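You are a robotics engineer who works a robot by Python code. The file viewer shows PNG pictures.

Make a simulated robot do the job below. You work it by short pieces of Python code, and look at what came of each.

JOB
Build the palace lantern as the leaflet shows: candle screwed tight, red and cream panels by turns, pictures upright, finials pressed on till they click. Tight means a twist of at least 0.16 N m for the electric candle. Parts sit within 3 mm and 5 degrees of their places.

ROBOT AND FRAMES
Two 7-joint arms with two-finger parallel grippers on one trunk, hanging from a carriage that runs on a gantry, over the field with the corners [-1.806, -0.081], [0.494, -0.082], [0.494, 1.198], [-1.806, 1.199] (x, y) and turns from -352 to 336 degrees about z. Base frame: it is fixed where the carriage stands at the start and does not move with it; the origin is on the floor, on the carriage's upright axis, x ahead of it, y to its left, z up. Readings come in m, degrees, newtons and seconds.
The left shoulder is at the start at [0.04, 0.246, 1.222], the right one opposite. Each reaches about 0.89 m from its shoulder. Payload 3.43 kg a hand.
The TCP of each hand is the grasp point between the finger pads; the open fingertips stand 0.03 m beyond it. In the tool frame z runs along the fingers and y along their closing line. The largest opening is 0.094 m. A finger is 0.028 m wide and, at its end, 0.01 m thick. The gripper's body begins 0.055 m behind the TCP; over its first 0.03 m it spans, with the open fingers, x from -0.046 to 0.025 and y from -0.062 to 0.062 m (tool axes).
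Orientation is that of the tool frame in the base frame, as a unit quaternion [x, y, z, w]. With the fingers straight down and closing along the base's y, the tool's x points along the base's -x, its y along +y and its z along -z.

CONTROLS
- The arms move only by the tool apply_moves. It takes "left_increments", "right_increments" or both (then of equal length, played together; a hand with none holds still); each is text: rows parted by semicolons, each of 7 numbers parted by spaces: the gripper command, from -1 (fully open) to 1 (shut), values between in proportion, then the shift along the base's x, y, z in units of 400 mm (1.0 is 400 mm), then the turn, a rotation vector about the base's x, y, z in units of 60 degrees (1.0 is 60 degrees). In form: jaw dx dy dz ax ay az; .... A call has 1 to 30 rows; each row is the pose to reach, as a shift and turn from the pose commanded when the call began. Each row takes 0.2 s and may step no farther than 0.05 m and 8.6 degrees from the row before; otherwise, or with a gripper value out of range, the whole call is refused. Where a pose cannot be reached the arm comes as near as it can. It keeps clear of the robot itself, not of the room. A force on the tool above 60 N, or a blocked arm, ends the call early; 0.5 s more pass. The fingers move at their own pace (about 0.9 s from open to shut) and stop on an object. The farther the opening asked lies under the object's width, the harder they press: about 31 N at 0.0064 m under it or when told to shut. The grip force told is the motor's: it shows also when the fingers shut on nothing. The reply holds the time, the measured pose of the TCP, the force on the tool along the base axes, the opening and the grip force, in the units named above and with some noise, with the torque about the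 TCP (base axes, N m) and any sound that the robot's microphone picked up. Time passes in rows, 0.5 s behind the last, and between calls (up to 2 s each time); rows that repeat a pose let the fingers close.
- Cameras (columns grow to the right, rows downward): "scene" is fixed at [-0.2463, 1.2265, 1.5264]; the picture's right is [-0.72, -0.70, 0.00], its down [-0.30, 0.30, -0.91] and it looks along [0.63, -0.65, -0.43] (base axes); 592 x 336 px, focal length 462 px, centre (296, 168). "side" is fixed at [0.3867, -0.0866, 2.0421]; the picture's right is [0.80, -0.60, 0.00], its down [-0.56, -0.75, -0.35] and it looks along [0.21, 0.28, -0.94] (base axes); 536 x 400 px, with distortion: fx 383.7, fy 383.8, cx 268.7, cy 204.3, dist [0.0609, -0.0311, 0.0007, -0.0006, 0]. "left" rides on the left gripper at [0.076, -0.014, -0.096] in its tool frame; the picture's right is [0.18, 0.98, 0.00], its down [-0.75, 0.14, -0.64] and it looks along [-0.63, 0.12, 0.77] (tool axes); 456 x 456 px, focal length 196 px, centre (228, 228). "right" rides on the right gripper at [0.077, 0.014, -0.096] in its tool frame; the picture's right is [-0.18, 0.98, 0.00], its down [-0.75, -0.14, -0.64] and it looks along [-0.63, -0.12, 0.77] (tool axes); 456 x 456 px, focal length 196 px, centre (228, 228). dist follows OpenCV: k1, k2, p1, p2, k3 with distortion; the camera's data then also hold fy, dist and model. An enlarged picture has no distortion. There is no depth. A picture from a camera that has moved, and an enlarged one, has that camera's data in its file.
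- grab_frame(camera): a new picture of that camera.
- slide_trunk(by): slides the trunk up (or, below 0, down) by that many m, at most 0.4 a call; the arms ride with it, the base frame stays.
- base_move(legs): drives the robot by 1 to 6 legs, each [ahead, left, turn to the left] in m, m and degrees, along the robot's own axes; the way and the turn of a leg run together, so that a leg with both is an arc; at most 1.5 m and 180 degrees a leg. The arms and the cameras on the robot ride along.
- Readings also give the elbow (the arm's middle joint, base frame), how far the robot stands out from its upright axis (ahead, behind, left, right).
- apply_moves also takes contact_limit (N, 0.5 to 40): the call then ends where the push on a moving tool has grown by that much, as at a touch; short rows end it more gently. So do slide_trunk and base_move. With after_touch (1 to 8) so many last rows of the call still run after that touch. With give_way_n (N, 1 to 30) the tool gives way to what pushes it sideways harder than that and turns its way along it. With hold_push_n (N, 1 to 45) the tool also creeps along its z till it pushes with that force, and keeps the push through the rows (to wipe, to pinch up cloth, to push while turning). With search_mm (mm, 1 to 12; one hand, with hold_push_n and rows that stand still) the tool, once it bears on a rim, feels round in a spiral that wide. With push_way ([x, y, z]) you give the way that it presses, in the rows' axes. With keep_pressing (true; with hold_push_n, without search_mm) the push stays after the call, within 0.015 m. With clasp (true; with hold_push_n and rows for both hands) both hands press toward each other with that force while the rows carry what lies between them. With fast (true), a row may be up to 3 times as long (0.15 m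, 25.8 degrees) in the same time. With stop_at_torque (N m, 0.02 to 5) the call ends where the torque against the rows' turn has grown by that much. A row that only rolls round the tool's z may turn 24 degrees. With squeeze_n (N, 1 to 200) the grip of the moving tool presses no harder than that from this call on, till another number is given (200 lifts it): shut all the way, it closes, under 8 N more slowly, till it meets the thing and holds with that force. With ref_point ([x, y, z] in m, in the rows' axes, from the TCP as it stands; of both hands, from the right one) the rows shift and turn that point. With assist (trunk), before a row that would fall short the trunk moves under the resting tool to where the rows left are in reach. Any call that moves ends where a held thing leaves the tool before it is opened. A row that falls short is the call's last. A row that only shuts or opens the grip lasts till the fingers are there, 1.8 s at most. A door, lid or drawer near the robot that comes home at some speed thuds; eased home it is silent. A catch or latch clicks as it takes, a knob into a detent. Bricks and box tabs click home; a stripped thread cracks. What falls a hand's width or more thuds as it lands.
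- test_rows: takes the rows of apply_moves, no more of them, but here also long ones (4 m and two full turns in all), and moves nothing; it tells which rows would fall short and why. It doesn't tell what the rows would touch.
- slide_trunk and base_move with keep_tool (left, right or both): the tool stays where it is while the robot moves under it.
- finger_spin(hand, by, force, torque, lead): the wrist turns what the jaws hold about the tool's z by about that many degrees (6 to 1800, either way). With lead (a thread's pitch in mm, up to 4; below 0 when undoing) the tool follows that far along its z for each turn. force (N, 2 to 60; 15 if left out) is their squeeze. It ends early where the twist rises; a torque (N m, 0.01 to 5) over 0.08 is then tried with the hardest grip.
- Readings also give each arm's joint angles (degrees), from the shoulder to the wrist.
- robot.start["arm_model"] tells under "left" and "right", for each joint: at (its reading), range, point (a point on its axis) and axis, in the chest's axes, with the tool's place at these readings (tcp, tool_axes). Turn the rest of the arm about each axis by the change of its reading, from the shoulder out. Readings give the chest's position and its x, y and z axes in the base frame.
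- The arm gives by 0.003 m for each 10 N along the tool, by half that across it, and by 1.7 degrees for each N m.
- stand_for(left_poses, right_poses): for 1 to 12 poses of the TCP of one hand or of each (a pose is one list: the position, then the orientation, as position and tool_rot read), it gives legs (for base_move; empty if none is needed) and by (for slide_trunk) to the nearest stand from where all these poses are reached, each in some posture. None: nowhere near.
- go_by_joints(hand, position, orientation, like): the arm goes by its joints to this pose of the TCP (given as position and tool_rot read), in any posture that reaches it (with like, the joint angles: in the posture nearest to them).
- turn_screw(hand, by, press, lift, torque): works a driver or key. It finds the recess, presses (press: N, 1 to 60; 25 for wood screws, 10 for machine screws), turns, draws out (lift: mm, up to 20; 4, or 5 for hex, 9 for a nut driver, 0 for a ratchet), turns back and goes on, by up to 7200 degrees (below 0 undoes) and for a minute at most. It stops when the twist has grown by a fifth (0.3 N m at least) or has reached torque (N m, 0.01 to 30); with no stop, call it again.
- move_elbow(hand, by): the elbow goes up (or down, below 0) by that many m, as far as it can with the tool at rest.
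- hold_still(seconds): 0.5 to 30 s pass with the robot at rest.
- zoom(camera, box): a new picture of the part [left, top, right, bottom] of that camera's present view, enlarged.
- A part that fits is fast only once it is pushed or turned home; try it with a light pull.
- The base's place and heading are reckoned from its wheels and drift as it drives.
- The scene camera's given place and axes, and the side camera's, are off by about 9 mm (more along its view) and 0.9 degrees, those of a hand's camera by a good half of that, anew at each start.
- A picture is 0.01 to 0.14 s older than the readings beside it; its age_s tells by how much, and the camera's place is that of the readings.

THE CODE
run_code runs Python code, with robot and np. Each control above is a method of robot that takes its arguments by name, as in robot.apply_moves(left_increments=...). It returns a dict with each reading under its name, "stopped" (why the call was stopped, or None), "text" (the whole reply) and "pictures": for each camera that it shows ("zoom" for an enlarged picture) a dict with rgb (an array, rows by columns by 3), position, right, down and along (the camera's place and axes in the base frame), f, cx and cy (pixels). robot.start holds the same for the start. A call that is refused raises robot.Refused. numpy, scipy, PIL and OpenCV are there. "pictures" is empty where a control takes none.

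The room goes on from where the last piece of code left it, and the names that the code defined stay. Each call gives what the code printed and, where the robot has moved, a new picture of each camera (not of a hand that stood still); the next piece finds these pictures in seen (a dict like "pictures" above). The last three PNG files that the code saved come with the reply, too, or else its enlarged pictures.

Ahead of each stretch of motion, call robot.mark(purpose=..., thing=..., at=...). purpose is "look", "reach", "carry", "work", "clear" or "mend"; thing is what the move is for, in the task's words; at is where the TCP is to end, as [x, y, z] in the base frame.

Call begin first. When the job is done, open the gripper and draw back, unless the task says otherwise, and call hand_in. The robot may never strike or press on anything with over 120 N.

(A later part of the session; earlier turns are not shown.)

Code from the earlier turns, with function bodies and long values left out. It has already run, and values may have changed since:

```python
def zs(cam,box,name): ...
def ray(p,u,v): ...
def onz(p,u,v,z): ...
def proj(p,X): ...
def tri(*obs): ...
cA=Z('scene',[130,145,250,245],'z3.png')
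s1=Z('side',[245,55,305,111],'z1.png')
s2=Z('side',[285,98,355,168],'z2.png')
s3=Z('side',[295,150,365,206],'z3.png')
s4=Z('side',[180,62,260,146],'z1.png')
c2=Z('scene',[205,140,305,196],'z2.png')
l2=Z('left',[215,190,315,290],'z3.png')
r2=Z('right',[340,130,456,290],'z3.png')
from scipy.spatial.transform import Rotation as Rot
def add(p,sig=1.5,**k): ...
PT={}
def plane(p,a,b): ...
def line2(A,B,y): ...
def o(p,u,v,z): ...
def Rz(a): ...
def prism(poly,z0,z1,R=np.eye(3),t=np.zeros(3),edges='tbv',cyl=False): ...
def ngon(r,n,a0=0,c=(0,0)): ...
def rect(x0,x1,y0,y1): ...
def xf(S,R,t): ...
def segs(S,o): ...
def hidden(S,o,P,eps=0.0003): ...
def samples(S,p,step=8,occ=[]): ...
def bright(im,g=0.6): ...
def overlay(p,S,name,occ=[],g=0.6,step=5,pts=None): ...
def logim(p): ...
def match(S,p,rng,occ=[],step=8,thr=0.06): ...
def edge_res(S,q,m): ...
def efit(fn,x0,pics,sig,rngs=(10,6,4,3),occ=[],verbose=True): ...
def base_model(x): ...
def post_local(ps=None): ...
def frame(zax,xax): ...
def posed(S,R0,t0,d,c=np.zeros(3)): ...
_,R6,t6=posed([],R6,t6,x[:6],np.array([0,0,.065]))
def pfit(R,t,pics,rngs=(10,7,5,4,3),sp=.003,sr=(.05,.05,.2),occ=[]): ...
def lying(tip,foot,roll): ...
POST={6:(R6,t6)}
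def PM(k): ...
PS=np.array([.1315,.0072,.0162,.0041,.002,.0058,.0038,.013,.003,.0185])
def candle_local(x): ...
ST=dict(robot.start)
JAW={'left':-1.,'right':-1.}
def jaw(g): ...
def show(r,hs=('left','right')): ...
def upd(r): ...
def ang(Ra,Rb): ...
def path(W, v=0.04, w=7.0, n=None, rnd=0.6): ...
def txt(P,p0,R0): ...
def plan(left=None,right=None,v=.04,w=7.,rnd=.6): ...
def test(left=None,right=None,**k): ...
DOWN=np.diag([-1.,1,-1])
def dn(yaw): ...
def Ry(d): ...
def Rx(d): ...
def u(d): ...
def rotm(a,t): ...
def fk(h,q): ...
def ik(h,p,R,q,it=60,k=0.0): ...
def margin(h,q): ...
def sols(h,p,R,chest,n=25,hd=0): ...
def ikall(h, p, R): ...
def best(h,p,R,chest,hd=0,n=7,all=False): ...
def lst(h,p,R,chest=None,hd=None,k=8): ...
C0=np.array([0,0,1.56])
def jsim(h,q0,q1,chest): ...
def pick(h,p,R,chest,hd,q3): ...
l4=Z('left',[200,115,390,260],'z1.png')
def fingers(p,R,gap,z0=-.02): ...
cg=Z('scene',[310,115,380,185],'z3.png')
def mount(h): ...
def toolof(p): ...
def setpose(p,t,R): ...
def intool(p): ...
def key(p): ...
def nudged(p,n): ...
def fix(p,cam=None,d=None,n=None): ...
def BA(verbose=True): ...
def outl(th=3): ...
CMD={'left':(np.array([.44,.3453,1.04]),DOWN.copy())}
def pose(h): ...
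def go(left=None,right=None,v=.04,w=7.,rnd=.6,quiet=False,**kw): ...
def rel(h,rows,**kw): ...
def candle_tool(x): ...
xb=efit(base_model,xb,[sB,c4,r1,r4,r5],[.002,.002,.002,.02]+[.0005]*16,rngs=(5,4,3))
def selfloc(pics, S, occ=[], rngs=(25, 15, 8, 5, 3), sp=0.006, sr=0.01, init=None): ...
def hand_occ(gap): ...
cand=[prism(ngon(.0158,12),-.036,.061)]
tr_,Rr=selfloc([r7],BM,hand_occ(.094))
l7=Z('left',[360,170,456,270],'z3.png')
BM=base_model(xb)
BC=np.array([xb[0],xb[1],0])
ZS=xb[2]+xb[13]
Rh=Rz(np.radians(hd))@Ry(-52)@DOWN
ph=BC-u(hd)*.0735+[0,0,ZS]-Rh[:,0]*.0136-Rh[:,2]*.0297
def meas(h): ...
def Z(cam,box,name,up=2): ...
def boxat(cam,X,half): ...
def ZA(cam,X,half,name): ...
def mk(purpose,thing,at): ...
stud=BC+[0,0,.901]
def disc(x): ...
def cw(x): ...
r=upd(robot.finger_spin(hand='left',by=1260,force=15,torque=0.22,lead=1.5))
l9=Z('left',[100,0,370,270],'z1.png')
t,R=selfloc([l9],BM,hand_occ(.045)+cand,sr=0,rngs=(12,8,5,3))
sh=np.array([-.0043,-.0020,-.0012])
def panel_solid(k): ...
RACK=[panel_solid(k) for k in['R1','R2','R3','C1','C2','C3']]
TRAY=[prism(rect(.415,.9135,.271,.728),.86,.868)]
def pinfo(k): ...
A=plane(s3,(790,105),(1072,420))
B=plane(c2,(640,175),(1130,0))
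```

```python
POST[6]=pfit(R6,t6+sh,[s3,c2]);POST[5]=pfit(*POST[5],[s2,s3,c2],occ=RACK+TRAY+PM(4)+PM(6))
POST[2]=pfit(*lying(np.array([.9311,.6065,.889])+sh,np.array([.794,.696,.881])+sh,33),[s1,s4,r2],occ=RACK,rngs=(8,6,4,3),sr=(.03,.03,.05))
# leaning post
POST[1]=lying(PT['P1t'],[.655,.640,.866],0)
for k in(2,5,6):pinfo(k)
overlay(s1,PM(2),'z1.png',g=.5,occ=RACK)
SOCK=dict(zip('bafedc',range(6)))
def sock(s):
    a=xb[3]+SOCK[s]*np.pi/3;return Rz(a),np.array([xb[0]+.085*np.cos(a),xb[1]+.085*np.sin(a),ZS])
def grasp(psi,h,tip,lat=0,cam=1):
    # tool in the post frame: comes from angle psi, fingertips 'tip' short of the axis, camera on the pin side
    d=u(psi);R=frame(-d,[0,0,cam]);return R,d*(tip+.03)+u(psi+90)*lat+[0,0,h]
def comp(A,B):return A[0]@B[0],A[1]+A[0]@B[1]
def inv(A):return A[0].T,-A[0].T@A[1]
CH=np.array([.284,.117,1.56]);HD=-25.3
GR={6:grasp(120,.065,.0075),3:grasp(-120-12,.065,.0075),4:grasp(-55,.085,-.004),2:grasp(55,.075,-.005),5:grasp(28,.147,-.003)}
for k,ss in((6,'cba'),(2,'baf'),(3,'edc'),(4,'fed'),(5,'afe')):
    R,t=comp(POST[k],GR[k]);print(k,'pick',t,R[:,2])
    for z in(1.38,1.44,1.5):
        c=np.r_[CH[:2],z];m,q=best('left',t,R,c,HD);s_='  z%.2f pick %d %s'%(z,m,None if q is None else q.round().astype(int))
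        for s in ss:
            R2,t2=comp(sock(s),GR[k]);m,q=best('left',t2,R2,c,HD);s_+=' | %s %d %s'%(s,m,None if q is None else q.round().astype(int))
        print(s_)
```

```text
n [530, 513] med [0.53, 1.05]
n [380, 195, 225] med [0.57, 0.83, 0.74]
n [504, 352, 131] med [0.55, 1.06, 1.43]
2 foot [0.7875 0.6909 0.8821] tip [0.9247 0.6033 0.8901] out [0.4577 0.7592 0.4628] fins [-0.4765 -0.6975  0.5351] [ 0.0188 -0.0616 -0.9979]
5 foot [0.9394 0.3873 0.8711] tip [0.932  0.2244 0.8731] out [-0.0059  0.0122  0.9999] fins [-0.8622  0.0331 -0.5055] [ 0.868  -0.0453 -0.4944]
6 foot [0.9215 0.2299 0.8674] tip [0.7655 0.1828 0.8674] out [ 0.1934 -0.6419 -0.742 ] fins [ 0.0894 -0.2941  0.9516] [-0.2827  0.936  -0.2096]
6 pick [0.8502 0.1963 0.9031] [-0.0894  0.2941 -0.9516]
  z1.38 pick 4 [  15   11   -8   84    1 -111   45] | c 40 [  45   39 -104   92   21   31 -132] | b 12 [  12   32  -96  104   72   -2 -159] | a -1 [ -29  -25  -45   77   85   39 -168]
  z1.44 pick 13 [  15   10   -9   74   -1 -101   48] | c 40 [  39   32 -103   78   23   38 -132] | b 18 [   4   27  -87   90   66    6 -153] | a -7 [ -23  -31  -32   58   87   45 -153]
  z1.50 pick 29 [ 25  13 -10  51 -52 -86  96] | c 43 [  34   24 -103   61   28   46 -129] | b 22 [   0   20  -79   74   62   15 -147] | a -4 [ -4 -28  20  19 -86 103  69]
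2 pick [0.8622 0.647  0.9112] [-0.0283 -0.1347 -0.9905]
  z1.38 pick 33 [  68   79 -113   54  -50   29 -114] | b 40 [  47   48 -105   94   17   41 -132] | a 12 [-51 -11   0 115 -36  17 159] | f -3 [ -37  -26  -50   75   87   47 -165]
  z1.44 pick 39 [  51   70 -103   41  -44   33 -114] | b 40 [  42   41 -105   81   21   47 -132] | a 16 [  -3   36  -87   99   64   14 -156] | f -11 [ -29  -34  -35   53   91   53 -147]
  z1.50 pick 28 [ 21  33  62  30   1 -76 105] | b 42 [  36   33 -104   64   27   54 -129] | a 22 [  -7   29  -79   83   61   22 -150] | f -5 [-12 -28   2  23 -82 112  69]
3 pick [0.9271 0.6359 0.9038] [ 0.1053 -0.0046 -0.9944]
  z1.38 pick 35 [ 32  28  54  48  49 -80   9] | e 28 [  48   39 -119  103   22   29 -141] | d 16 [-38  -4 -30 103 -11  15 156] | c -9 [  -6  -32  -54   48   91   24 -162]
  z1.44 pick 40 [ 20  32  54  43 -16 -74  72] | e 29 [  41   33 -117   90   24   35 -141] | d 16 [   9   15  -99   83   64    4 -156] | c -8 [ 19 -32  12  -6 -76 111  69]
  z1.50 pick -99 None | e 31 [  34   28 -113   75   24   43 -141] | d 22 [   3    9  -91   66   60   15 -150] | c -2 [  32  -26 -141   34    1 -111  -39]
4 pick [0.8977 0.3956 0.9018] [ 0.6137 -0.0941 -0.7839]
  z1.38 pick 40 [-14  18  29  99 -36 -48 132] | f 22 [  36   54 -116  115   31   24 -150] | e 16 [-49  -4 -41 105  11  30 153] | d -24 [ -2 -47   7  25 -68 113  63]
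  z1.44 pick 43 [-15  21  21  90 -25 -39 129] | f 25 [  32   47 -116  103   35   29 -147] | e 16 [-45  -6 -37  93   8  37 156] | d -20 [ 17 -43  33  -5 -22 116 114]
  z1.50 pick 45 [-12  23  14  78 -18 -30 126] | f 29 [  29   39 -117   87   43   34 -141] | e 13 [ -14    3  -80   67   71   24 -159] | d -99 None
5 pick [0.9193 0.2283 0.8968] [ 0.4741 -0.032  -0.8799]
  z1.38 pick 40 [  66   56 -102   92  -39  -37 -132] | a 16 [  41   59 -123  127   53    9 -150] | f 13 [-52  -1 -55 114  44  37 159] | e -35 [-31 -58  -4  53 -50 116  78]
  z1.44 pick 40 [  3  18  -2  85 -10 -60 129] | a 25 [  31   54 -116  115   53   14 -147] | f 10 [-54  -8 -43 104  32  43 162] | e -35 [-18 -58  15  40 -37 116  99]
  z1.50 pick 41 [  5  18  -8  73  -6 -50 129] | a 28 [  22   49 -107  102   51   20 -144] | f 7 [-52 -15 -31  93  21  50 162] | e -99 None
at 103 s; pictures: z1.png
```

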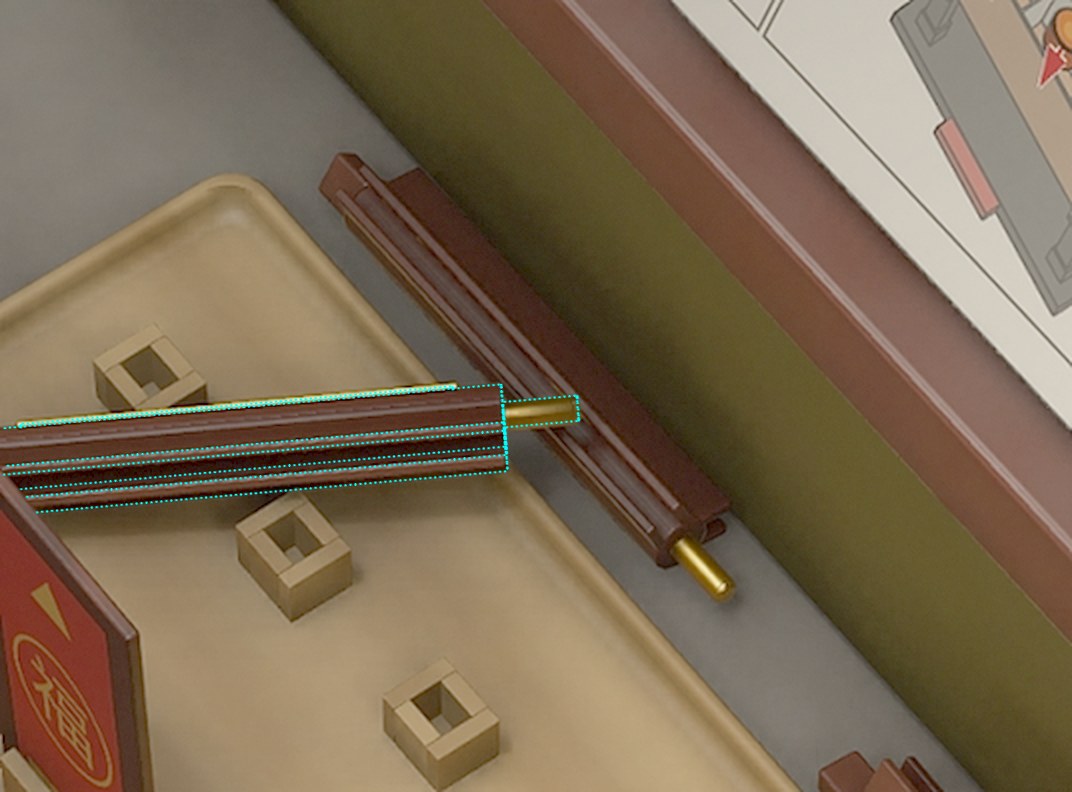

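```python
GR={6:grasp(120,.09,.0075,cam=-1),3:grasp(-111,.09,.0075,cam=-1),4:grasp(-55,.09,-.004,cam=-1),2:grasp(57,.085,-.005,cam=-1),5:grasp(28,.147,-.003,cam=-1)}
for k,ss in((6,'cba'),(2,'baf'),(3,'edc'),(4,'fed'),(5,'afe')):
    R,t=comp(POST[k],GR[k]);print(k,'pick',t,R[:,2])
    for z in(1.38,1.44,1.5,1.56):
        c=np.r_[CH[:2],z];m,q=best('left',t,R,c,HD);s_='  z%.2f pick %d %s'%(z,m,None if q is None else q.round().astype(int))
        for s in ss:
            R2,t2=comp(sock(s),GR[k]);m,q=best('left',t2,R2,c,HD);s_+=' | %s %d %s'%(s,m,None if q is None else q.round().astype(int))
        print(s_)
```

```text
6 pick [0.8263 0.1891 0.9031] [-0.0894  0.2941 -0.9516]
  z1.38 pick 16 [  87   27 -131   80  -66    6    6] | c 48 [ 12  33 -48  96 -31  26  21] | b 32 [-11  31 -66 112  48   5   9] | a 0 [-31 -24 -47  84  83  39   6]
  z1.44 pick 18 [  77   25 -125   68  -65    2    0] | c 58 [ 31  36 -85  85   3  36  36] | b 43 [-19  23 -53 101  36  16   9] | a -4 [-25 -27 -40  66  88  40  21]
  z1.50 pick 25 [ 22  12  -9  56 -58 -88 -78] | c 52 [ 30  29 -88  71   8  44  36] | b 41 [-16  18 -54  86  38  24  15] | a -14 [-13 -38 -13  38  91  57  42]
  z1.56 pick 36 [ 29  14 -26  38 -46 -71 -81] | c 42 [ 26  20 -84  51   3  55  30] | b 36 [ -9  13 -61  67  47  30  27] | a -3 [  7 -24  19  -1 -60 112 -84]
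2 pick [0.8702 0.6409 0.9118] [-0.0094 -0.1055 -0.9944]
  z1.38 pick 33 [  65   79 -108   55  -51   24   66] | b 48 [ 12  42 -47  96 -33  36  21] | a 27 [-19  38 -67 116  49  13   9] | f -4 [-37 -28 -50  75  89  47  15]
  z1.44 pick 41 [  53   71 -106   44  -42   30   69] | b 59 [ 19  41 -63  85 -22  44  21] | a 40 [-23  31 -58 104  42  22  12] | f -11 [-29 -35 -35  54  93  52  33]
  z1.50 pick 31 [ 21  32  61  34  -1 -75 -72] | b 59 [ 29  36 -86  71   2  53  33] | a 42 [-23  24 -53  90  38  30  15] | f -6 [ -13  -29    2   27  -84  112 -114]
  z1.56 pick -99 None | b 48 [ 27  26 -85  51   2  62  30] | a 40 [-19  17 -53  73  40  38  21] | f -4 [  1 -28  18  -2 -40 112 -66]
3 pick [0.9143 0.6107 0.9001] [ 0.4546  0.0007 -0.8907]
  z1.38 pick 60 [  0  87 -46  77 -18  -2  18] | e 31 [-30  14 -18 113 -50   8  -6] | d 25 [-18   2 -71  95  57  15  -6] | c -21 [  12  -45 -159  -17   66 -113   66]
  z1.44 pick 64 [ 23  78 -75  66 -12   0  18] | e 42 [-22  23 -32 101 -36  19  -6] | d 22 [-17  -1 -68  81  57  21   3] | c -15 [ 23 -39  33  -4 -40 115 -84]
  z1.50 pick 50 [ 32  68 -94  52  -4   5  24] | e 55 [ 13  34 -92  89  22  30  24] | d 17 [-11  -6 -71  61  65  24  18] | c -99 None
  z1.56 pick 22 [ 27  51 -95  25   0  15  27] | e 50 [  8  27 -84  73  16  40  21] | d 6 [-16 -16 -45  46  43  48   9] | c -99 None
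4 pick [0.8974 0.3906 0.9021] [ 0.6137 -0.0941 -0.7839]
  z1.38 pick 44 [-16  23  25 100 -34 -46 -42] | f 29 [-30  27 -15 115 -51  19   0] | e 32 [-28  10 -70 103  52  22  -9] | d -23 [  -2  -47    5   26  -70  114 -120]
  z1.44 pick 52 [-12  59 -22  91 -10 -30  -6] | f 40 [-23  32 -28 103 -41  27  -3] | e 30 [-26   7 -68  90  53  27   0] | d -20 [ 14 -44  26   0 -34 115 -78]
  z1.50 pick 64 [ 21  64 -75  79   4 -25  12] | f 53 [-13  35 -43  90 -30  36  -3] | e 25 [-21   3 -68  73  58  31  12] | d -99 None
  z1.56 pick 62 [  1  45 -37  64   0 -17 -15] | f 58 [  8  36 -84  76  12  47  21] | e 16 [-21  -7 -57  53  54  44  18] | d -99 None
5 pick [0.9193 0.2283 0.8968] [ 0.4741 -0.032  -0.8799]
  z1.38 pick 49 [  5  27  -5  93 -33 -66 -24] | a 17 [-39  -3  13 126 -65   6   0] | f 22 [-41   4 -65 112  62  33 -15] | e -35 [ -31  -58   -4   53  -50  116 -102]
  z1.44 pick 57 [  9  35 -22  84 -26 -55 -15] | a 28 [  31   54 -116  115   53   14   33] | f 23 [-41   0 -58 101  60  36  -6] | e -35 [-18 -58  15  40 -37 116 -81]
  z1.50 pick 62 [ 22  41 -49  72 -21 -42   0] | a 40 [  8  51 -87 104  38  24  30] | f 19 [-36  -2 -56  86  65  38   6] | e -99 None
  z1.56 pick 54 [ 20  31 -46  56 -12 -36 -12] | a 53 [ -2  43 -72  91  28  34  27] | f 14 [-32  -8 -51  68  68  43  18] | e -99 None
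at 103 s; pictures: none, as the robot has not moved
```

```python
def hs(s):
    B,T=s['B'],s['T'];c=(B.mean(0)+T.mean(0))/2;ax=T[0]-B[0];ax=ax/np.linalg.norm(ax)
    N=np.cross(np.roll(B,-1,0)-B,ax);N/=np.linalg.norm(N,axis=1)[:,None];N*=np.sign(((B-c)*N).sum(1))[:,None]
    return np.r_[N,[ax,-ax]],np.r_[(N*B).sum(1),ax@T[0],-ax@B[0]]
def box(x0,x1,y0,y1,z0,z1):return prism(rect(x0,x1,y0,y1),z0,z1)
def surf(s,d=.006):
    B,T=s['B'],s['T'];n=len(B);o=[]
    m=int(np.linalg.norm(T[0]-B[0])/d)+2
    for i in range(n):
        j=(i+1)%n;k=int(np.linalg.norm(B[j]-B[i])/d)+1
        for f in np.arange(k)/k:
            b=B[i]+(B[j]-B[i])*f;o+=[b+(T[0]-B[0])*g for g in np.linspace(0,1,m)]
            for g in(.35,.7):c=B.mean(0);o+=[c+(b-c)*g,c+(b-c)*g+T[0]-B[0]]
    return np.array(o)
def hand_parts(h,gap):
    m,M=mount(h);g=gap/2
    F=[box(-.014,.014,g,g+.01,.008,.03),box(-.014,.014,-g-.01,-g,.008,.03),box(-.0155,.0155,g,g+.015,-.055,.008),box(-.0155,.0155,-g-.015,-g,-.055,.008)]
    Bd=[box(-.046,.025,-.058,.058,-.085,-.055),box(-.046,.028,-.05,.05,-.115,-.085),prism(ngon(.036,8),-.16,-.115)]
    return dict(fing=F,body=Bd,cam=[prism(rect(-.015,.015,-.015,.015),-.03,.002,M,m)])
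_hp={}
def hand_pts(h,gap):
    k=(h,round(gap,3))
    if k not in _hp:_hp[k]={n:np.concatenate([surf(s,.004 if n=='fing' else .008) for s in S]) for n,S in hand_parts(h,k[1]).items()}
    return _hp[k]
WX=.952
leaf=prism([(.748,.86),(.935,.86),(.86,1.16)],-.012,.45,np.array([[1,0,0],[0,0,-1],[0,1,0.]]))
ENV=dict(wall=[box(WX,1.2,-1,2,0,3)],sidewall=[box(-1,1.2,-.7,-.468,0,3)],table=[box(.388,WX,-.455,.96,0,.86)],shelf=[box(.738,WX,-.5,1.2,1.31,2.2)],leaflet=[leaf],
 tray=[box(.415,.9135,.271,.728,.86,.8633)],rim=[box(.906,.9135,.271,.728,.86,.871),box(.415,.9135,.271,.278,.86,.871),box(.415,.4225,.271,.728,.86,.871),box(.415,.9135,.721,.728,.86,.871)],
 holders=[box(.852-.0105,.852+.0105,y-.0095,y+.0095,.86,.879) for y in .375+.0617*np.arange(6)],crown=[prism(ngon(.115,6,0,(.6716,.3986)),.86,.897),prism(ngon(.012,8,0,(.6716,.3986)),.86,.911)],
 base=BM[:2]+[s for s in BM[2:] if not s.get('ghost')],candle=[prism(ngon(.0158,8,0,BC[:2]),.88,.962),prism(ngon(.005,6,0,BC[:2]),.88,.986)])
for k,s in zip(['R1','R2','R3','C1','C2','C3'],RACK):ENV[k]=[s]
for k in range(1,7):ENV['F%d'%k]=[prism(ngon(.008,8,0,PT['F%d'%k][:2]),.86,PT['F%d'%k][2])];ENV['P%d'%k]=PM(k)
def chest():return np.r_[CH[:2],ST['chest position'][2]]
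def armq(h,P,q=None,c=None):
    q=np.radians(ST[h+'_joint angles']) if q is None else np.radians(q);Rc=Rz(np.radians(HD));c=chest() if c is None else c;o=[]
    for p,R,j in P:
        q,e=ik(h,Rc.T@(p-c),Rc.T@R,q,k=.03);o.append((np.degrees(q),e,fk(h,q)[2]@Rc.T+c))
    return o
def check(h,P,held=None,skip=(),lim=.02,other=True,q=None,c=None,extra={}):
    A=armq(h,P,q,c);E={k:[hs(s) for s in S] for k,S in {**ENV,**extra}.items() if k not in skip}
    if other:
        o='right' if h=='left' else 'left';t,R=pose(o);E['other hand']=[hs(s) for S in hand_parts(o,ST[o+'_finger_gap']).values() for s in xf(S,R,t)]+[hs(xf([prism(ngon(.055,8),-.245,-.14)],R,t)[0])]
    hp=None if held is None else np.concatenate([surf(s,.005) for s in held]);res={}
    for i,((p,R,j),(q,e,J)) in enumerate(zip(P,A)):
        gap=max((1-j)/2*.094,ST[h+'_finger_gap'] if(held is not None and j>.95) else 0)
        G={n:(X@R.T+p,0) for n,X in hand_pts(h,gap).items()}
        if hp is not None:G['held']=(hp@R.T+p,0)
        G['wrist']=(np.array([J[5],J[4]]),.055);G['fore']=(np.linspace(J[4],J[3],8),.05);G['upper']=(np.linspace(J[3],J[1],8),.065)
        for k,H in E.items():
            for n,(X,r) in G.items():
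                cc=X.mean(0);rad=np.linalg.norm(X-cc,axis=1).max()
                for N,d in H:
                    if (N@cc-d).max()-rad-r>lim:continue
                    dd=(X@N.T-d).max(1).min()-r
                    if dd<res.get((n,k),(lim,))[0]:res[(n,k)]=(dd,i)
    print(h,'n',len(P),'ik err %.4f'%max(a[1] for a in A),'min margin %.0f'%min(margin(h,np.radians(a[0])) for a in A),'q end',A[-1][0].round(),'el',A[-1][2][3].round(2))
    print('   clear:',', '.join('%s-%s %.1f@%d'%(k[0],k[1],v[0]*1000,v[1]) for k,v in sorted(res.items(),key=lambda a:a[1][0])))
    return A
def chk(left=None,right=None,v=.04,w=7.,rnd=.6,**k):
    P,n=plan(left,right,v,w,rnd)
    return {h:check(h,p,**k) for h,p in P.items()}
# right hand: parks as a viewer
Rpk=Rz(np.radians(60))@Ry(-45)@DOWN;ppk=BC+u(240)*.30+[0,0,1.0]-Rpk@mount('right')[0]
WR=[(pose('right')[0]+[-.01,-.01,.03],None),(ppk+[0,0,.08],Rpk,-1)]
Rg,tg=comp(POST[6],GR[6])
WL=[(pose('left')[0]+[0,0,.08],None),([.66,.09,1.09],None),(np.array([.76,.17,1.10]),Rg,jaw(.022))]
print(ang(pose('left')[1],Rg))
A=chk(left=WL,right=WR);test(left=WL,right=WR)
```

```text
18.879362439259573
left n 12 ik err 0.0000 min margin 2 q end [  79.   33. -112.   92.  -80.   -7.   13.] el [0.76 0.34 1.49]
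   clear: fore-shelf -99.8@11, wrist-shelf -99.8@10, upper-shelf -84.7@11, fing-candle -13.9@0
right n 12 ik err 0.0000 min margin 15 q end [-10.  43. -13. 105. -68.  -7.  10.] el [ 0.11 -0.32  1.3 ]
   clear: fing-base 7.4@0, fing-other hand 18.1@0
12 rows: every row is in reach
at 103 s; pictures: scene, side
```

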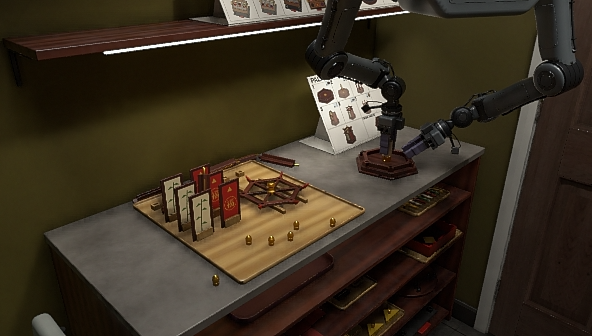

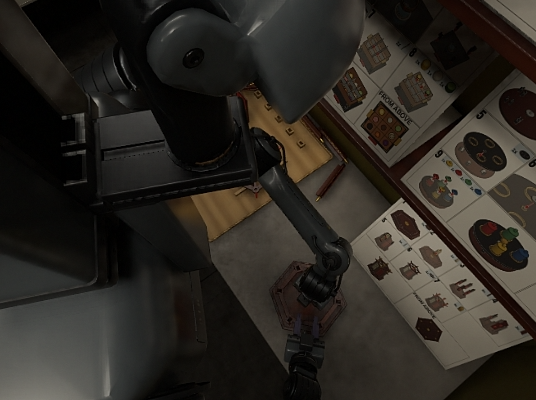

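```python
JAW['left']=jaw(.045)
def emu(h,W,q,c,hd_,k):
    P=path(W);q=np.radians(q);Rc=Rz(np.radians(hd_))
    for p,R,j in P:q,e=ik(h,Rc.T@(p-c),Rc.T@R,q,k=k)
    return np.degrees(q).round()
for k in(0,.03,.1,.3):
    print(k,emu('left',[(np.array([.5297,.3608,.923]),DOWN,0),(np.array([.5297,.3608,.97]),DOWN,0),(np.array([.45,.27,1.02]),DOWN,0),(np.array([.3,.04,1.03]),dn(-15),0)],[25.3,5.4,12.4,43.6,1.6,-69.6,-15.1],C0,0,k),
     emu('right',[(tr_,Rr,0),(ph-Rh[:,2]*.03+[0,0,.03],Rh,0),(ph,Rh,0)],[-21.9,6.3,-1,110,-37.6,-51.5,1.1],CH,HD,k))
print([-7.1,7.9,-41.7,105.2,11.1,-94.5,16.1],[-20.1,12.1,-4.3,83.6,-53.4,-14.9,-19.8])
pre6=tg-Rg[:,2]*.05
WR=[(pose('right')[0]+[-.01,-.01,.03],None),(ppk,Rpk,-1)]
WL=[(pose('left')[0]+[0,0,.085],None),([.62,.03,1.03],None),(pre6,Rg,jaw(.022))]
A=chk(left=WL,right=WR)
for a in A['left']:print(a[0].round(),a[2][3].round(2),a[2][4].round(2))
lst('left',pre6,Rg,chest(),HD)
```

```text
0 [ -7.   8. -42. 105.  12. -95.  15.] [-20.  12.  -4.  82. -54. -14. -21.]
0.03 [ -7.   8. -42. 105.  12. -95.  15.] [-19.  17. -11.  83. -49. -10. -16.]
0.1 [ -7.   8. -42. 105.  12. -95.  16.] [-17.  24. -21.  85. -41.  -5.  -9.]
0.3 [ -7.   8. -42. 105.  12. -95.  15.] [-11.  34. -38.  86. -29.   0.   2.]
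[-7.1, 7.9, -41.7, 105.2, 11.1, -94.5, 16.1] [-20.1, 12.1, -4.3, 83.6, -53.4, -14.9, -19.8]
left n 14 ik err 0.0000 min margin 3 q end [  59.   17. -106.   41.  -69.   -8.  -19.] el [0.71 0.26 1.38]
   clear: fore-shelf -65.7@12, upper-shelf -46.3@10, wrist-shelf -15.1@6, fing-candle 6.6@0, cam-wall 8.1@13, wrist-leaflet 18.6@10
right n 14 ik err 0.0000 min margin 19 q end [ -7.  37. -17.  88. -65.  -7.  -4.] el [ 0.13 -0.3   1.28]
   clear: fing-base 5.5@0, fing-other hand 17.6@0
[ 31.   7. -73.  74. -71. -57.  -7.] [0.59 0.25 1.27] [ 0.62 -0.02  1.2 ]
[ 31.   7. -70.  78. -80. -58.   1.] [0.6  0.25 1.27] [ 0.62 -0.03  1.22]
[ 46.   8. -87.  85. -81. -43.  18.] [0.65 0.23 1.32] [ 0.61 -0.04  1.27]
[ 49.  12. -89.  90. -81. -40.  20.] [0.67 0.25 1.34] [ 0.62 -0.03  1.28]
[ 51.  17. -91.  93. -78. -38.  17.] [0.69 0.28 1.35] [0.65 0.   1.28]
[ 53.  22. -92.  93. -75. -35.  14.] [0.7  0.3  1.36] [0.67 0.03 1.28]
[ 55.  24. -94.  90. -74. -32.  10.] [0.71 0.31 1.37] [0.7  0.04 1.27]
[ 56.  25. -95.  85. -72. -28.   7.] [0.71 0.31 1.38] [0.73 0.05 1.26]
[ 57.  25. -97.  80. -71. -25.   3.] [0.72 0.32 1.38] [0.75 0.06 1.25]
[ 58.  25. -99.  74. -71. -21.  -2.] [0.72 0.31 1.39] [0.78 0.08 1.24]
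[  59.   24. -101.   66.  -70.  -18.   -6.] [0.72 0.31 1.39] [0.81 0.09 1.23]
[  59.   22. -103.   56.  -70.  -14.  -12.] [0.72 0.29 1.39] [0.84 0.09 1.22]
[  59.   19. -105.   46.  -69.  -10.  -16.] [0.71 0.28 1.38] [0.85 0.1  1.21]
[  59.   17. -106.   41.  -69.   -8.  -19.] [0.71 0.26 1.38] [0.86 0.1  1.21]
   2 [  72.   11. -145.   52.  -50.   18.    6.] [0.73 0.23 1.43]
   10 [ 50.  18. -76.  36. -74. -31. -33.] [0.69 0.28 1.35]
   24 [ 28.  13. -17.  47. -60. -81. -72.] [0.62 0.31 1.28]
   25 [  17.    7.  -15.   61.   11.  -90. -138.] [0.56 0.3  1.25]
   25 [  18.    9.  -11.   59.  -20.  -90. -111.] [0.57 0.31 1.25]
   12 [ 31. -11.  11.  38.  72. -60. 153.] [0.58 0.19 1.29]
   1 [ 53. -22.  88.  44.  64.   2. 114.] [0.62 0.12 1.37]
   1 [ 74. -16. 146.  59.  24.  29.  72.] [0.67 0.12 1.44]
at 103 s; pictures: none, as the robot has not moved
```

```python
def armq(h,P,q=None,c=None):
    q=np.radians(ST[h+'_joint angles']) if q is None else np.radians(q);Rc=Rz(np.radians(HD));c=chest() if c is None else c;o=[]
    for p,R,j in P:
        q,e=ik(h,Rc.T@(p-c),Rc.T@R,q,k=0);o.append((np.degrees(q),e,fk(h,q)[2]@Rc.T+c))
    return o
t,R=toolof(l4);S=xf(sum(hand_parts('left',.0935).values(),[]),R,t)
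overlay(cg,S,'z1.png',g=.45)
t,R=pose('left');cz=ZA('scene',t+[0,0,.1],45,'z2.png');S=xf(sum(hand_parts('left',.045).values(),[]),R,t);t2,R2=meas('right')
overlay(cz,S+xf(sum(hand_parts('right',.035).values(),[]),R2,t2),'z2.png',g=.45)
```

```text
at 103 s; pictures: z1.png, z2.png
```

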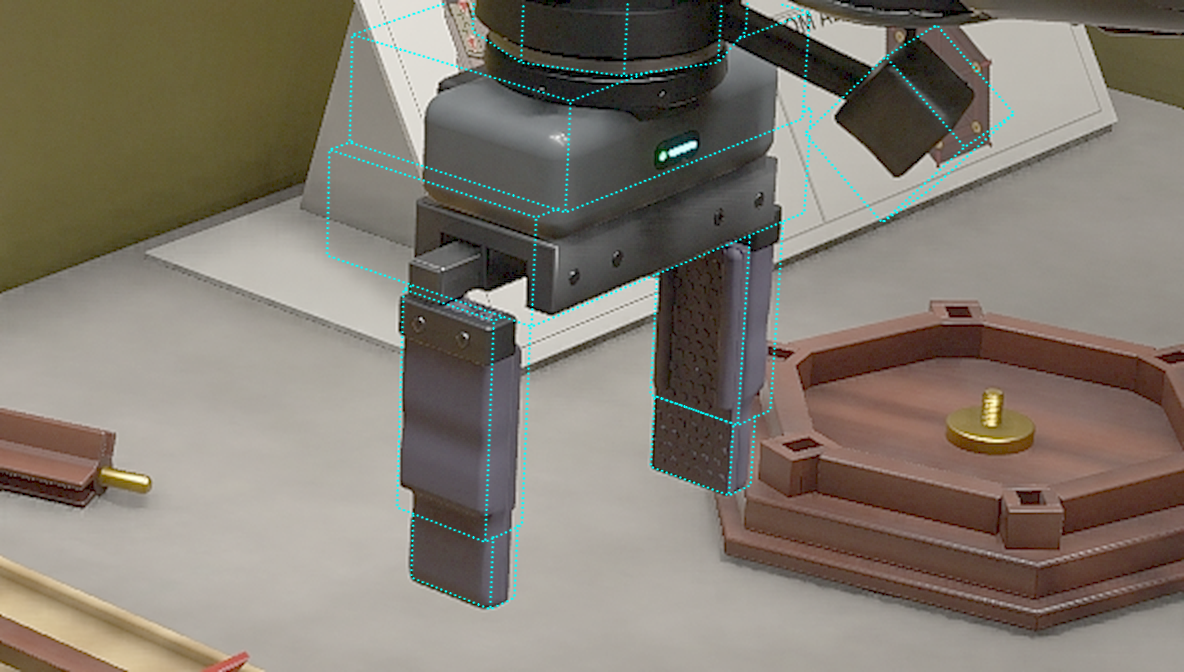

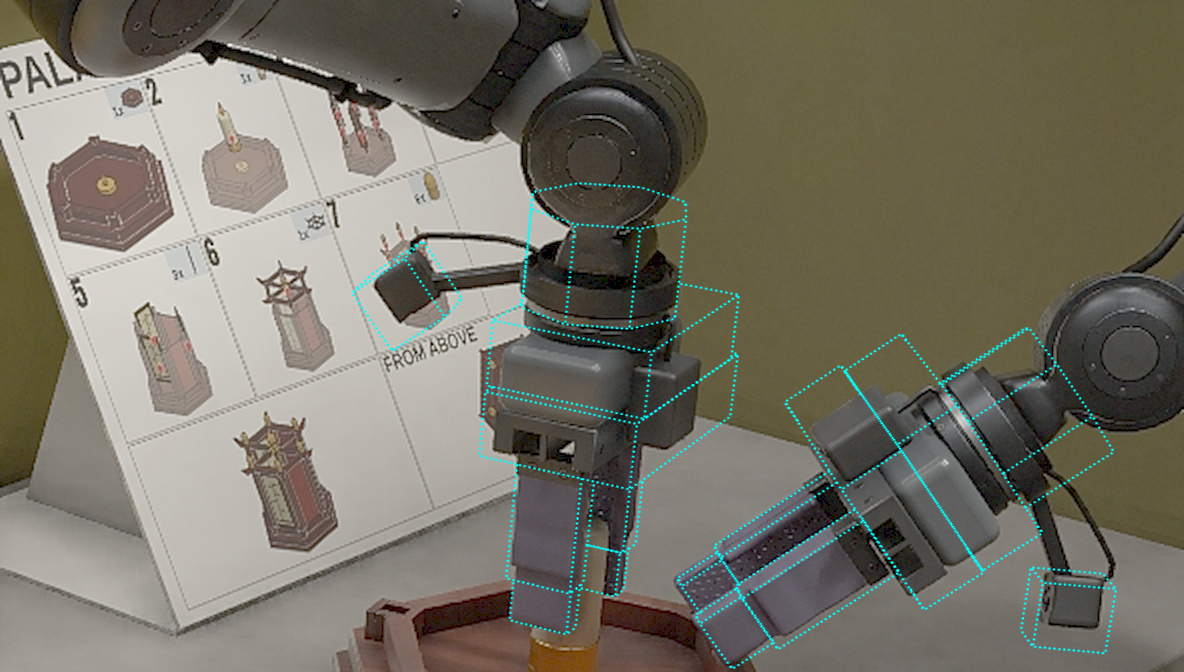

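```python
def hand_parts(h,gap):
    m,M=mount(h);g=gap/2
    F=[box(-.014,.014,g,g+.01,.008,.03),box(-.014,.014,-g-.01,-g,.008,.03),box(-.0155,.0155,g,g+.015,-.055,.008),box(-.0155,.0155,-g-.015,-g,-.055,.008)]
    Bd=[box(-.025,.025,-.053,.053,-.085,-.055),box(-.047,-.02,-.028,.028,-.105,-.055),box(-.028,.028,-.05,.05,-.115,-.085),prism(ngon(.038,8),-.16,-.115)]
    return dict(fing=F,body=Bd,cam=[prism(rect(-.0125,.0125,-.0125,.0125),-.03,.0,M,m)])
_hp.clear()
def jpath(h,q0,q1,j=None,n=14,c=None):
    Rc=Rz(np.radians(HD));c=chest() if c is None else c;o=[]
    for f in np.arange(1,n+1)/n:
        p,R,_,_=fk(h,np.radians(np.array(q0)*(1-f)+np.array(q1)*f));o.append((Rc@p+c,Rc@R,JAW[h] if j is None else j))
    return o
def nearq(h,p,R,like,c=None):
    m,Q=best(h,p,R,chest() if c is None else c,HD,all=True);i=np.where(m>2)[0];return Q[i[np.argmin(((Q[i]-like)**2).sum(1))]]
GR[6]=grasp(120,.092,.0075,cam=-1);Rg,tg=comp(POST[6],GR[6]);pre6=tg-Rg[:,2]*.05+[-.005,0,0]
WL=[(pose('left')[0]+[0,0,.075],None,jaw(.04))]
A=chk(left=WL,right=WR);q0=A['left'][-1][0]
q1=nearq('left',pre6,Rg,[22,11,-11,55,-42,-88,-90]);print(q1)
P=jpath('left',q0,q1,jaw(.04));print(np.array([p[0] for p in P]).round(3));_=check('left',P,q=q0,other=False)
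```

```text
left n 6 ik err 0.0001 min margin 0 q end [ 43.   8. -82.  84. -84. -47.  17.] el [0.64 0.24 1.31]
   clear: fing-candle 5.2@2, fing-other hand 18.8@0
right n 6 ik err 0.0000 min margin 9 q end [ -9.  27.  -4.  86. -75. -16. -10.] el [ 0.14 -0.25  1.26]
   clear: fing-base 12.4@0, fing-other hand 19.8@0
[ 20.7627  10.2945 -10.8629  56.1715 -42.9231 -88.0452 -90.    ]
[[ 0.579 -0.057  1.028]
 [ 0.604 -0.071  1.032]
 [ 0.632 -0.079  1.034]
 [ 0.661 -0.081  1.035]
 [ 0.691 -0.077  1.034]
 [ 0.72  -0.067  1.031]
 [ 0.747 -0.05   1.026]
 [ 0.771 -0.029  1.019]
 [ 0.793 -0.003  1.01 ]
 [ 0.809  0.028  1.   ]
 [ 0.821  0.061  0.988]
 [ 0.828  0.098  0.976]
 [ 0.829  0.135  0.963]
 [ 0.824  0.174  0.951]]
left n 14 ik err 0.0001 min margin 5 q end [ 52.  19. -83.  40. -74. -27. -28.] el [0.7  0.28 1.36]
   clear: fore-shelf -57.9@9, upper-shelf -27.0@11, wrist-shelf -25.0@4, fing-leaflet -23.2@8, body-leaflet -16.7@9, wrist-leaflet -7.5@11, cam-leaflet 2.3@8, fore-leaflet 8.3@10, fing-candle 10.6@0, cam-wall 17.6@13
at 103 s; pictures: none, as the robot has not moved
```

```python
_armq=armq
def jcheck(h,q0,q1,j=None,n=14,c=None,**k):
    global armq
    P=jpath(h,q0,q1,j,n,c);Rc=Rz(np.radians(HD));cc=chest() if c is None else c
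    Q=[np.array(q0)*(1-f)+np.array(q1)*f for f in np.arange(1,n+1)/n]
    armq=lambda *a:[(q,0,fk(h,np.radians(q))[2]@Rc.T+cc) for q in Q]
    try:check(h,P,**k)
    finally:armq=_armq
    return P
WL=[(pose('left')[0]+[0,0,.07],None,jaw(.04))]
A=chk(left=WL,right=WR);q0=A['left'][-1][0]
for pm in([.64,.13,1.02],[.68,.16,1.0],[.60,.10,1.03]):
  for Rm in(Rg,):
    q1=nearq('left',pm,Rm,[-5,0,-20,95,-25,-95,-100]);print(pm,q1.round())
    P=jcheck('left',q0,q1,jaw(.04),other=False);print(np.array([p[0] for p in P])[1::3].round(2).tolist())
    _=check('left',path([(np.array(pm),Rm,jaw(.04)),(pre6+[-.04,0,.02],Rg,jaw(.03)),(pre6,Rg,jaw(.022)),(tg,Rg,jaw(.022))]),q=q1,other=False)
```

```text
left n 6 ik err 0.0001 min margin 0 q end [ 41.   7. -80.  83. -84. -49.  15.] el [0.63 0.24 1.31]
   clear: fing-candle 5.2@2, fing-other hand 19.1@0
right n 6 ik err 0.0000 min margin 9 q end [ -9.  27.  -4.  86. -75. -16. -10.] el [ 0.14 -0.25  1.26]
   clear: fing-base 12.4@0, fing-other hand 19.8@0
[0.64, 0.13, 1.02] [  -7.    3.  -17.  100.  -25. -109.  -96.]
left n 14 ik err 0.0000 min margin 4 q end [  -7.    3.  -17.  100.  -25. -109.  -96.] el [0.42 0.34 1.22]
   clear: fing-candle 8.0@0
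[[0.55, -0.08, 1.03], [0.58, -0.11, 1.06], [0.62, -0.08, 1.06], [0.65, 0.01, 1.04], [0.64, 0.13, 1.02]]
left n 9 ik err 0.0002 min margin 7 q end [  21.   10.  -16.   48.  -22.  -80. -107.] el [0.58 0.31 1.26]
   clear: fing-P6 6.1@8, fing-table 8.1@8, cam-wall 17.2@8
[0.68, 0.16, 1.0] [  -5.    6.  -13.   95.  -23. -105. -102.]
left n 14 ik err 0.0000 min margin 4 q end [  -5.    6.  -13.   95.  -23. -105. -102.] el [0.44 0.35 1.22]
   clear: fing-candle 7.8@0
[[0.56, -0.08, 1.03], [0.6, -0.11, 1.05], [0.66, -0.07, 1.05], [0.69, 0.03, 1.03], [0.68, 0.16, 1.0]]
left n 8 ik err 0.0002 min margin 11 q end [  21.   10.  -15.   49.  -20.  -80. -109.] el [0.58 0.31 1.26]
   clear: fing-P6 6.1@7, fing-table 8.1@7, cam-wall 17.2@7
[0.6, 0.1, 1.03] [  -8.    3.  -25.  102.  -20. -111.  -93.]
left n 14 ik err 0.0000 min margin 4 q end [  -8.    3.  -25.  102.  -20. -111.  -93.] el [0.41 0.34 1.22]
   clear: fing-candle 6.3@0
[[0.54, -0.08, 1.03], [0.56, -0.11, 1.05], [0.6, -0.08, 1.06], [0.62, -0.01, 1.05], [0.6, 0.1, 1.03]]
left n 10 ik err 0.0002 min margin 4 q end [  20.   10.  -15.   49.  -19.  -80. -110.] el [0.58 0.31 1.26]
   clear: fing-P6 6.1@9, fing-table 8.1@9, cam-wall 17.2@9
at 103 s; pictures: none, as the robot has not moved
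```

```python
mk('reach','post lying on the table',tg)
r=upd(robot.move_elbow(hand='left',by=-0.05));show(r)
WL=[(pose('left')[0]+[0,0,.08],None,jaw(.045)),([.64,.06,1.025],None,jaw(.04)),(pre6+[-.04,0,.025],Rg,jaw(.03)),(pre6,Rg,jaw(.022))]
A=chk(left=WL,right=WR)
```

```text
left [ 0.5553 -0.0389  0.9492] F [1.1, 0.1, -0.5] T [0.0, -0.02, -0.03] gap 0.0452 g 0.0 q [7.7, 3.1, -46.4, 78.3, -41.0, -78.7, -57.8] el [0.4866, 0.2876, 1.2251]
right [ 0.4947 -0.1     0.929 ] F [-0.4, 0.7, 12.0] T [0.22, -0.05, -0.03] gap 0.0354 g 0.0 q [-19.4, 12.1, -4.5, 82.0, -53.5, -13.6, -20.5] el [0.1131, -0.1515, 1.2357]
left n 14 ik err 0.0001 min margin 15 q end [ 22.  11. -12.  54. -48. -87. -85.] el [0.59 0.31 1.26]
   clear: fing-candle 6.6@0, cam-wall 17.7@13
right n 14 ik err 0.0001 min margin 9 q end [ -9.  27.  -4.  86. -75. -16. -10.] el [ 0.14 -0.25  1.26]
   clear: fing-base 5.5@0, fing-other hand 17.6@0
at 105 s; pictures: scene, side
```

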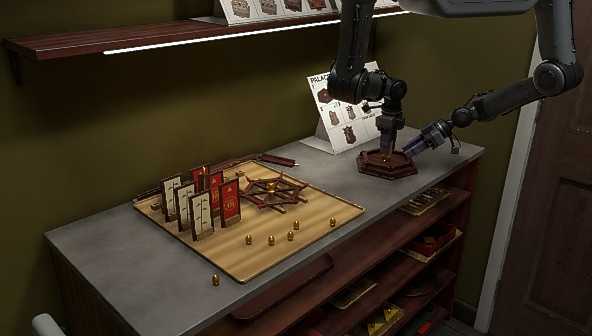

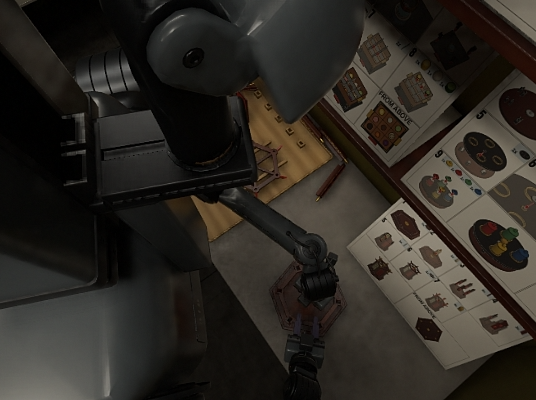

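```python
mk('reach','post lying on the table',tg)
go(left=WL,right=WR)
def ctr(k,h=.065):R,t=POST[k];return t+R[:,2]*h
la=ZA('left',ctr(6,.05),130,'z1.png');overlay(la,PM(6)+PM(5),'z1.png',occ=xf(hand_occ(.022),*toolof(la)[::-1]))
ra=ZA('right',BC+[0,0,.92],85,'z2.png');overlay(ra,BM,'z2.png')
```

```text
left [0.8216 0.1719 0.9504] F [-0.3, 0.2, 0.1] T [-0.02, 0.0, -0.02] gap 0.0272 g 0.0 q [21.6, 10.5, -11.2, 55.0, -47.7, -87.5, -85.7] el [0.5881, 0.3065, 1.2585]
right [ 0.4796 -0.1998  0.981 ] F [-0.4, 0.9, -0.4] T [0.01, -0.02, 0.0] gap 0.0917 g 0.1 q [-9.3, 29.1, -7.1, 86.3, -71.1, -14.4, -9.4] el [0.1312, -0.263, 1.2622]
  | left joints allow a turn about the tool's z of: [180.0, -360.0]
  | right joints allow a turn about the tool's z of: [180.0, -180.0]
  left err mm [-3.9 -0.3  0.2] deg [-0.17  0.36 -0.21]
  right err mm [-1.3  1.  -4.7] deg [-0.59  0.15 -0.63]
at 108 s; pictures: scene, right, left, side, z1.png, z2.png
```

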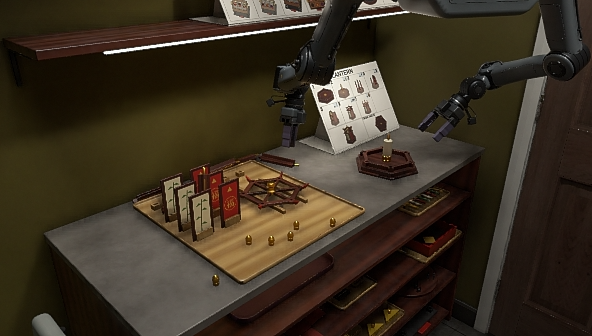

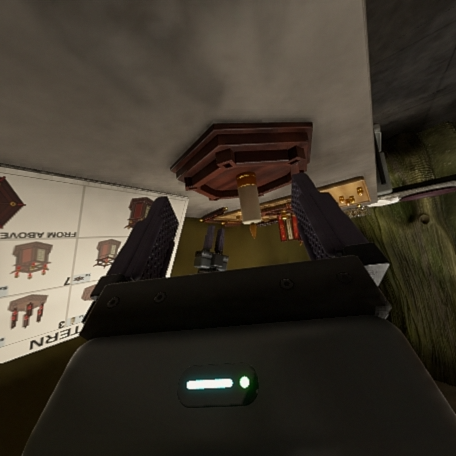

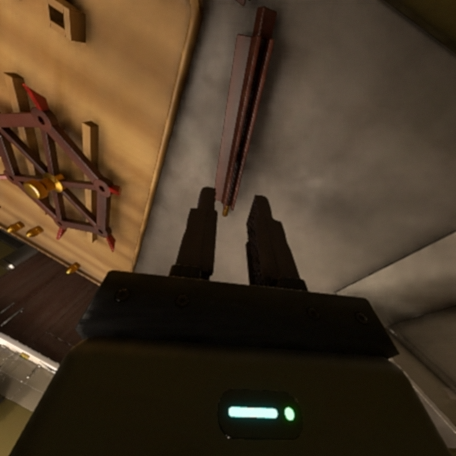

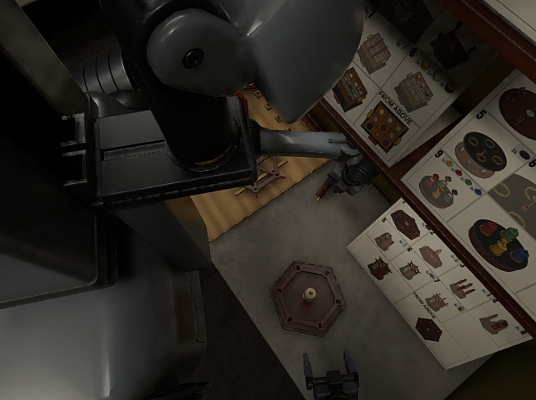

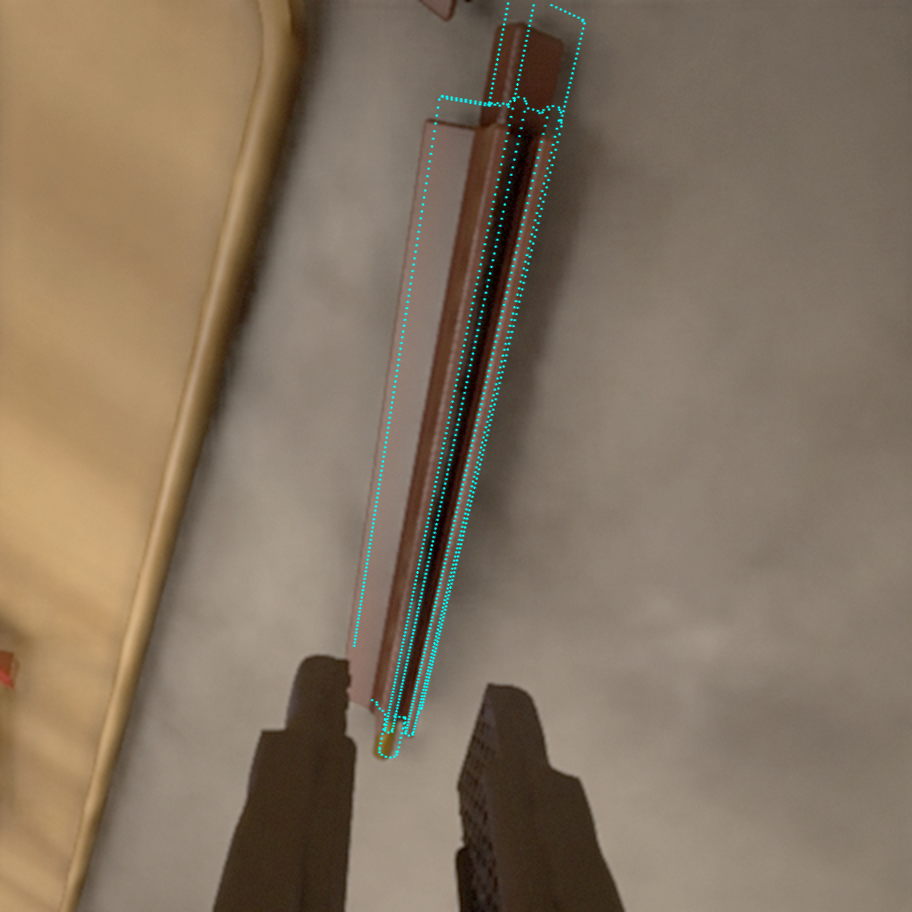

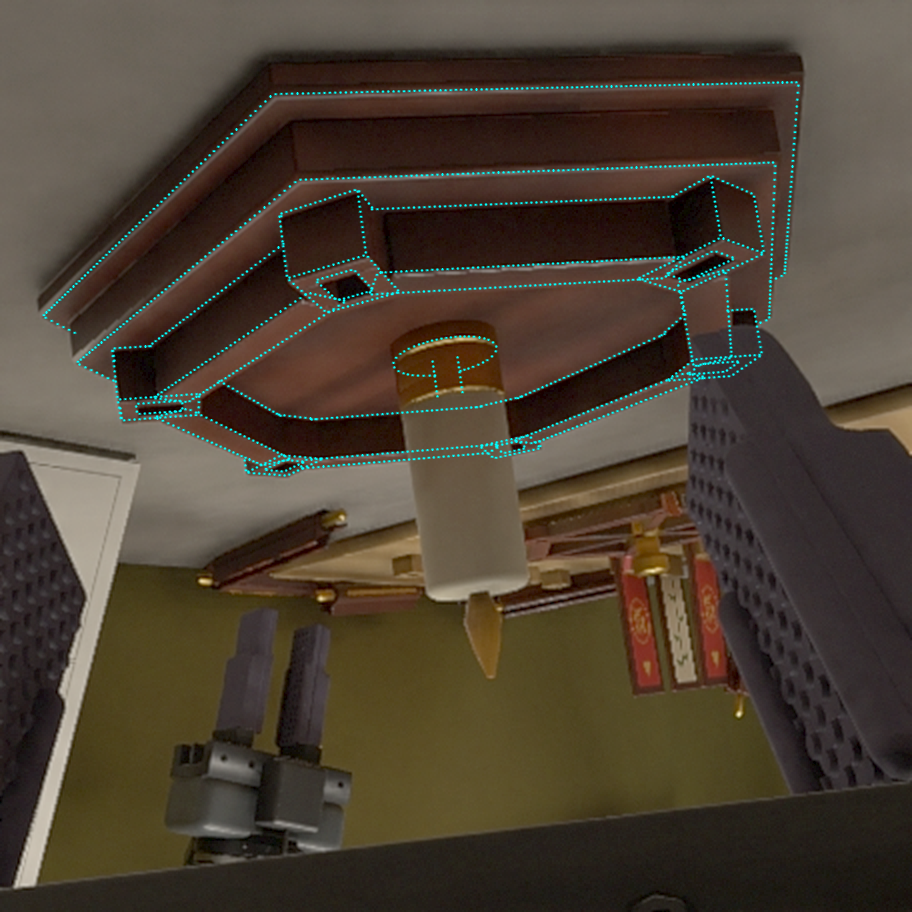

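```python
lb=Z('left',[205,0,295,90],'z2.png');lc=Z('left',[190,140,280,230],'z3.png')
def relfit(T0,pics,gap,shape=False,rngs=(25,15,8,5,3),sp=.004,sr=(.02,.02,.08),occ=[],**k):
    # pose of a post in the tool frame
    c=np.array([0,0,.065]);I=[intool(p) for p in pics]
    if shape:
        x=efit(lambda x:posed(post_local(x[6:]),*T0,x[:6],c)[0],np.r_[np.zeros(6),PS],I,[sp]*3+list(sr)+list(shape),rngs=rngs,occ=hand_occ(gap)+occ);print(x[6:]*1000)
        return posed([],*T0,x[:6],c)[1:],x[6:]
    L=post_local();x=efit(lambda x:posed(L,*T0,x,c)[0],np.zeros(6),I,[sp]*3+list(sr),rngs=rngs,occ=hand_occ(gap)+occ)
    return posed([],*T0,x,c)[1:]
def TP(h):t,R=pose(h);return R,t
T0=comp(inv(TP('left')),POST[6])
T1=relfit(T0,[la],.027,rngs=(15,10,6,4));T1=relfit(T1,[la,lb,lc],.027,rngs=(15,10,6,4))
T2,ps=relfit(T1,[la,lb,lc],.027,shape=[0]+[.0005]*9,rngs=(10,6,4))
W=comp(TP('left'),T2);print((W[1]-POST[6][1])*1000,Rot.from_matrix(POST[6][0].T@W[0]).as_rotvec(degrees=True))
for p,n in((la,'z1.png'),(lb,'z2.png'),(lc,'z3.png')):overlay(intool(p),xf(post_local(ps),*T2),n,occ=hand_occ(.027),g=.5)
```

```text
n [546] med [0.97]
n [542, 455, 682] med [2.01, 1.22, 0.64]
n [542, 468, 691] med [1.91, 0.73, 0.3]
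[131.5      6.8363  16.767    4.0214   2.0213   6.0091   4.0398  13.2543   2.4641  19.2448]
[ 0.9727  2.9141 -9.5782] [ 0.1154  0.4079 -2.028 ]
at 108 s; pictures: z1.png, z2.png, z3.png
```

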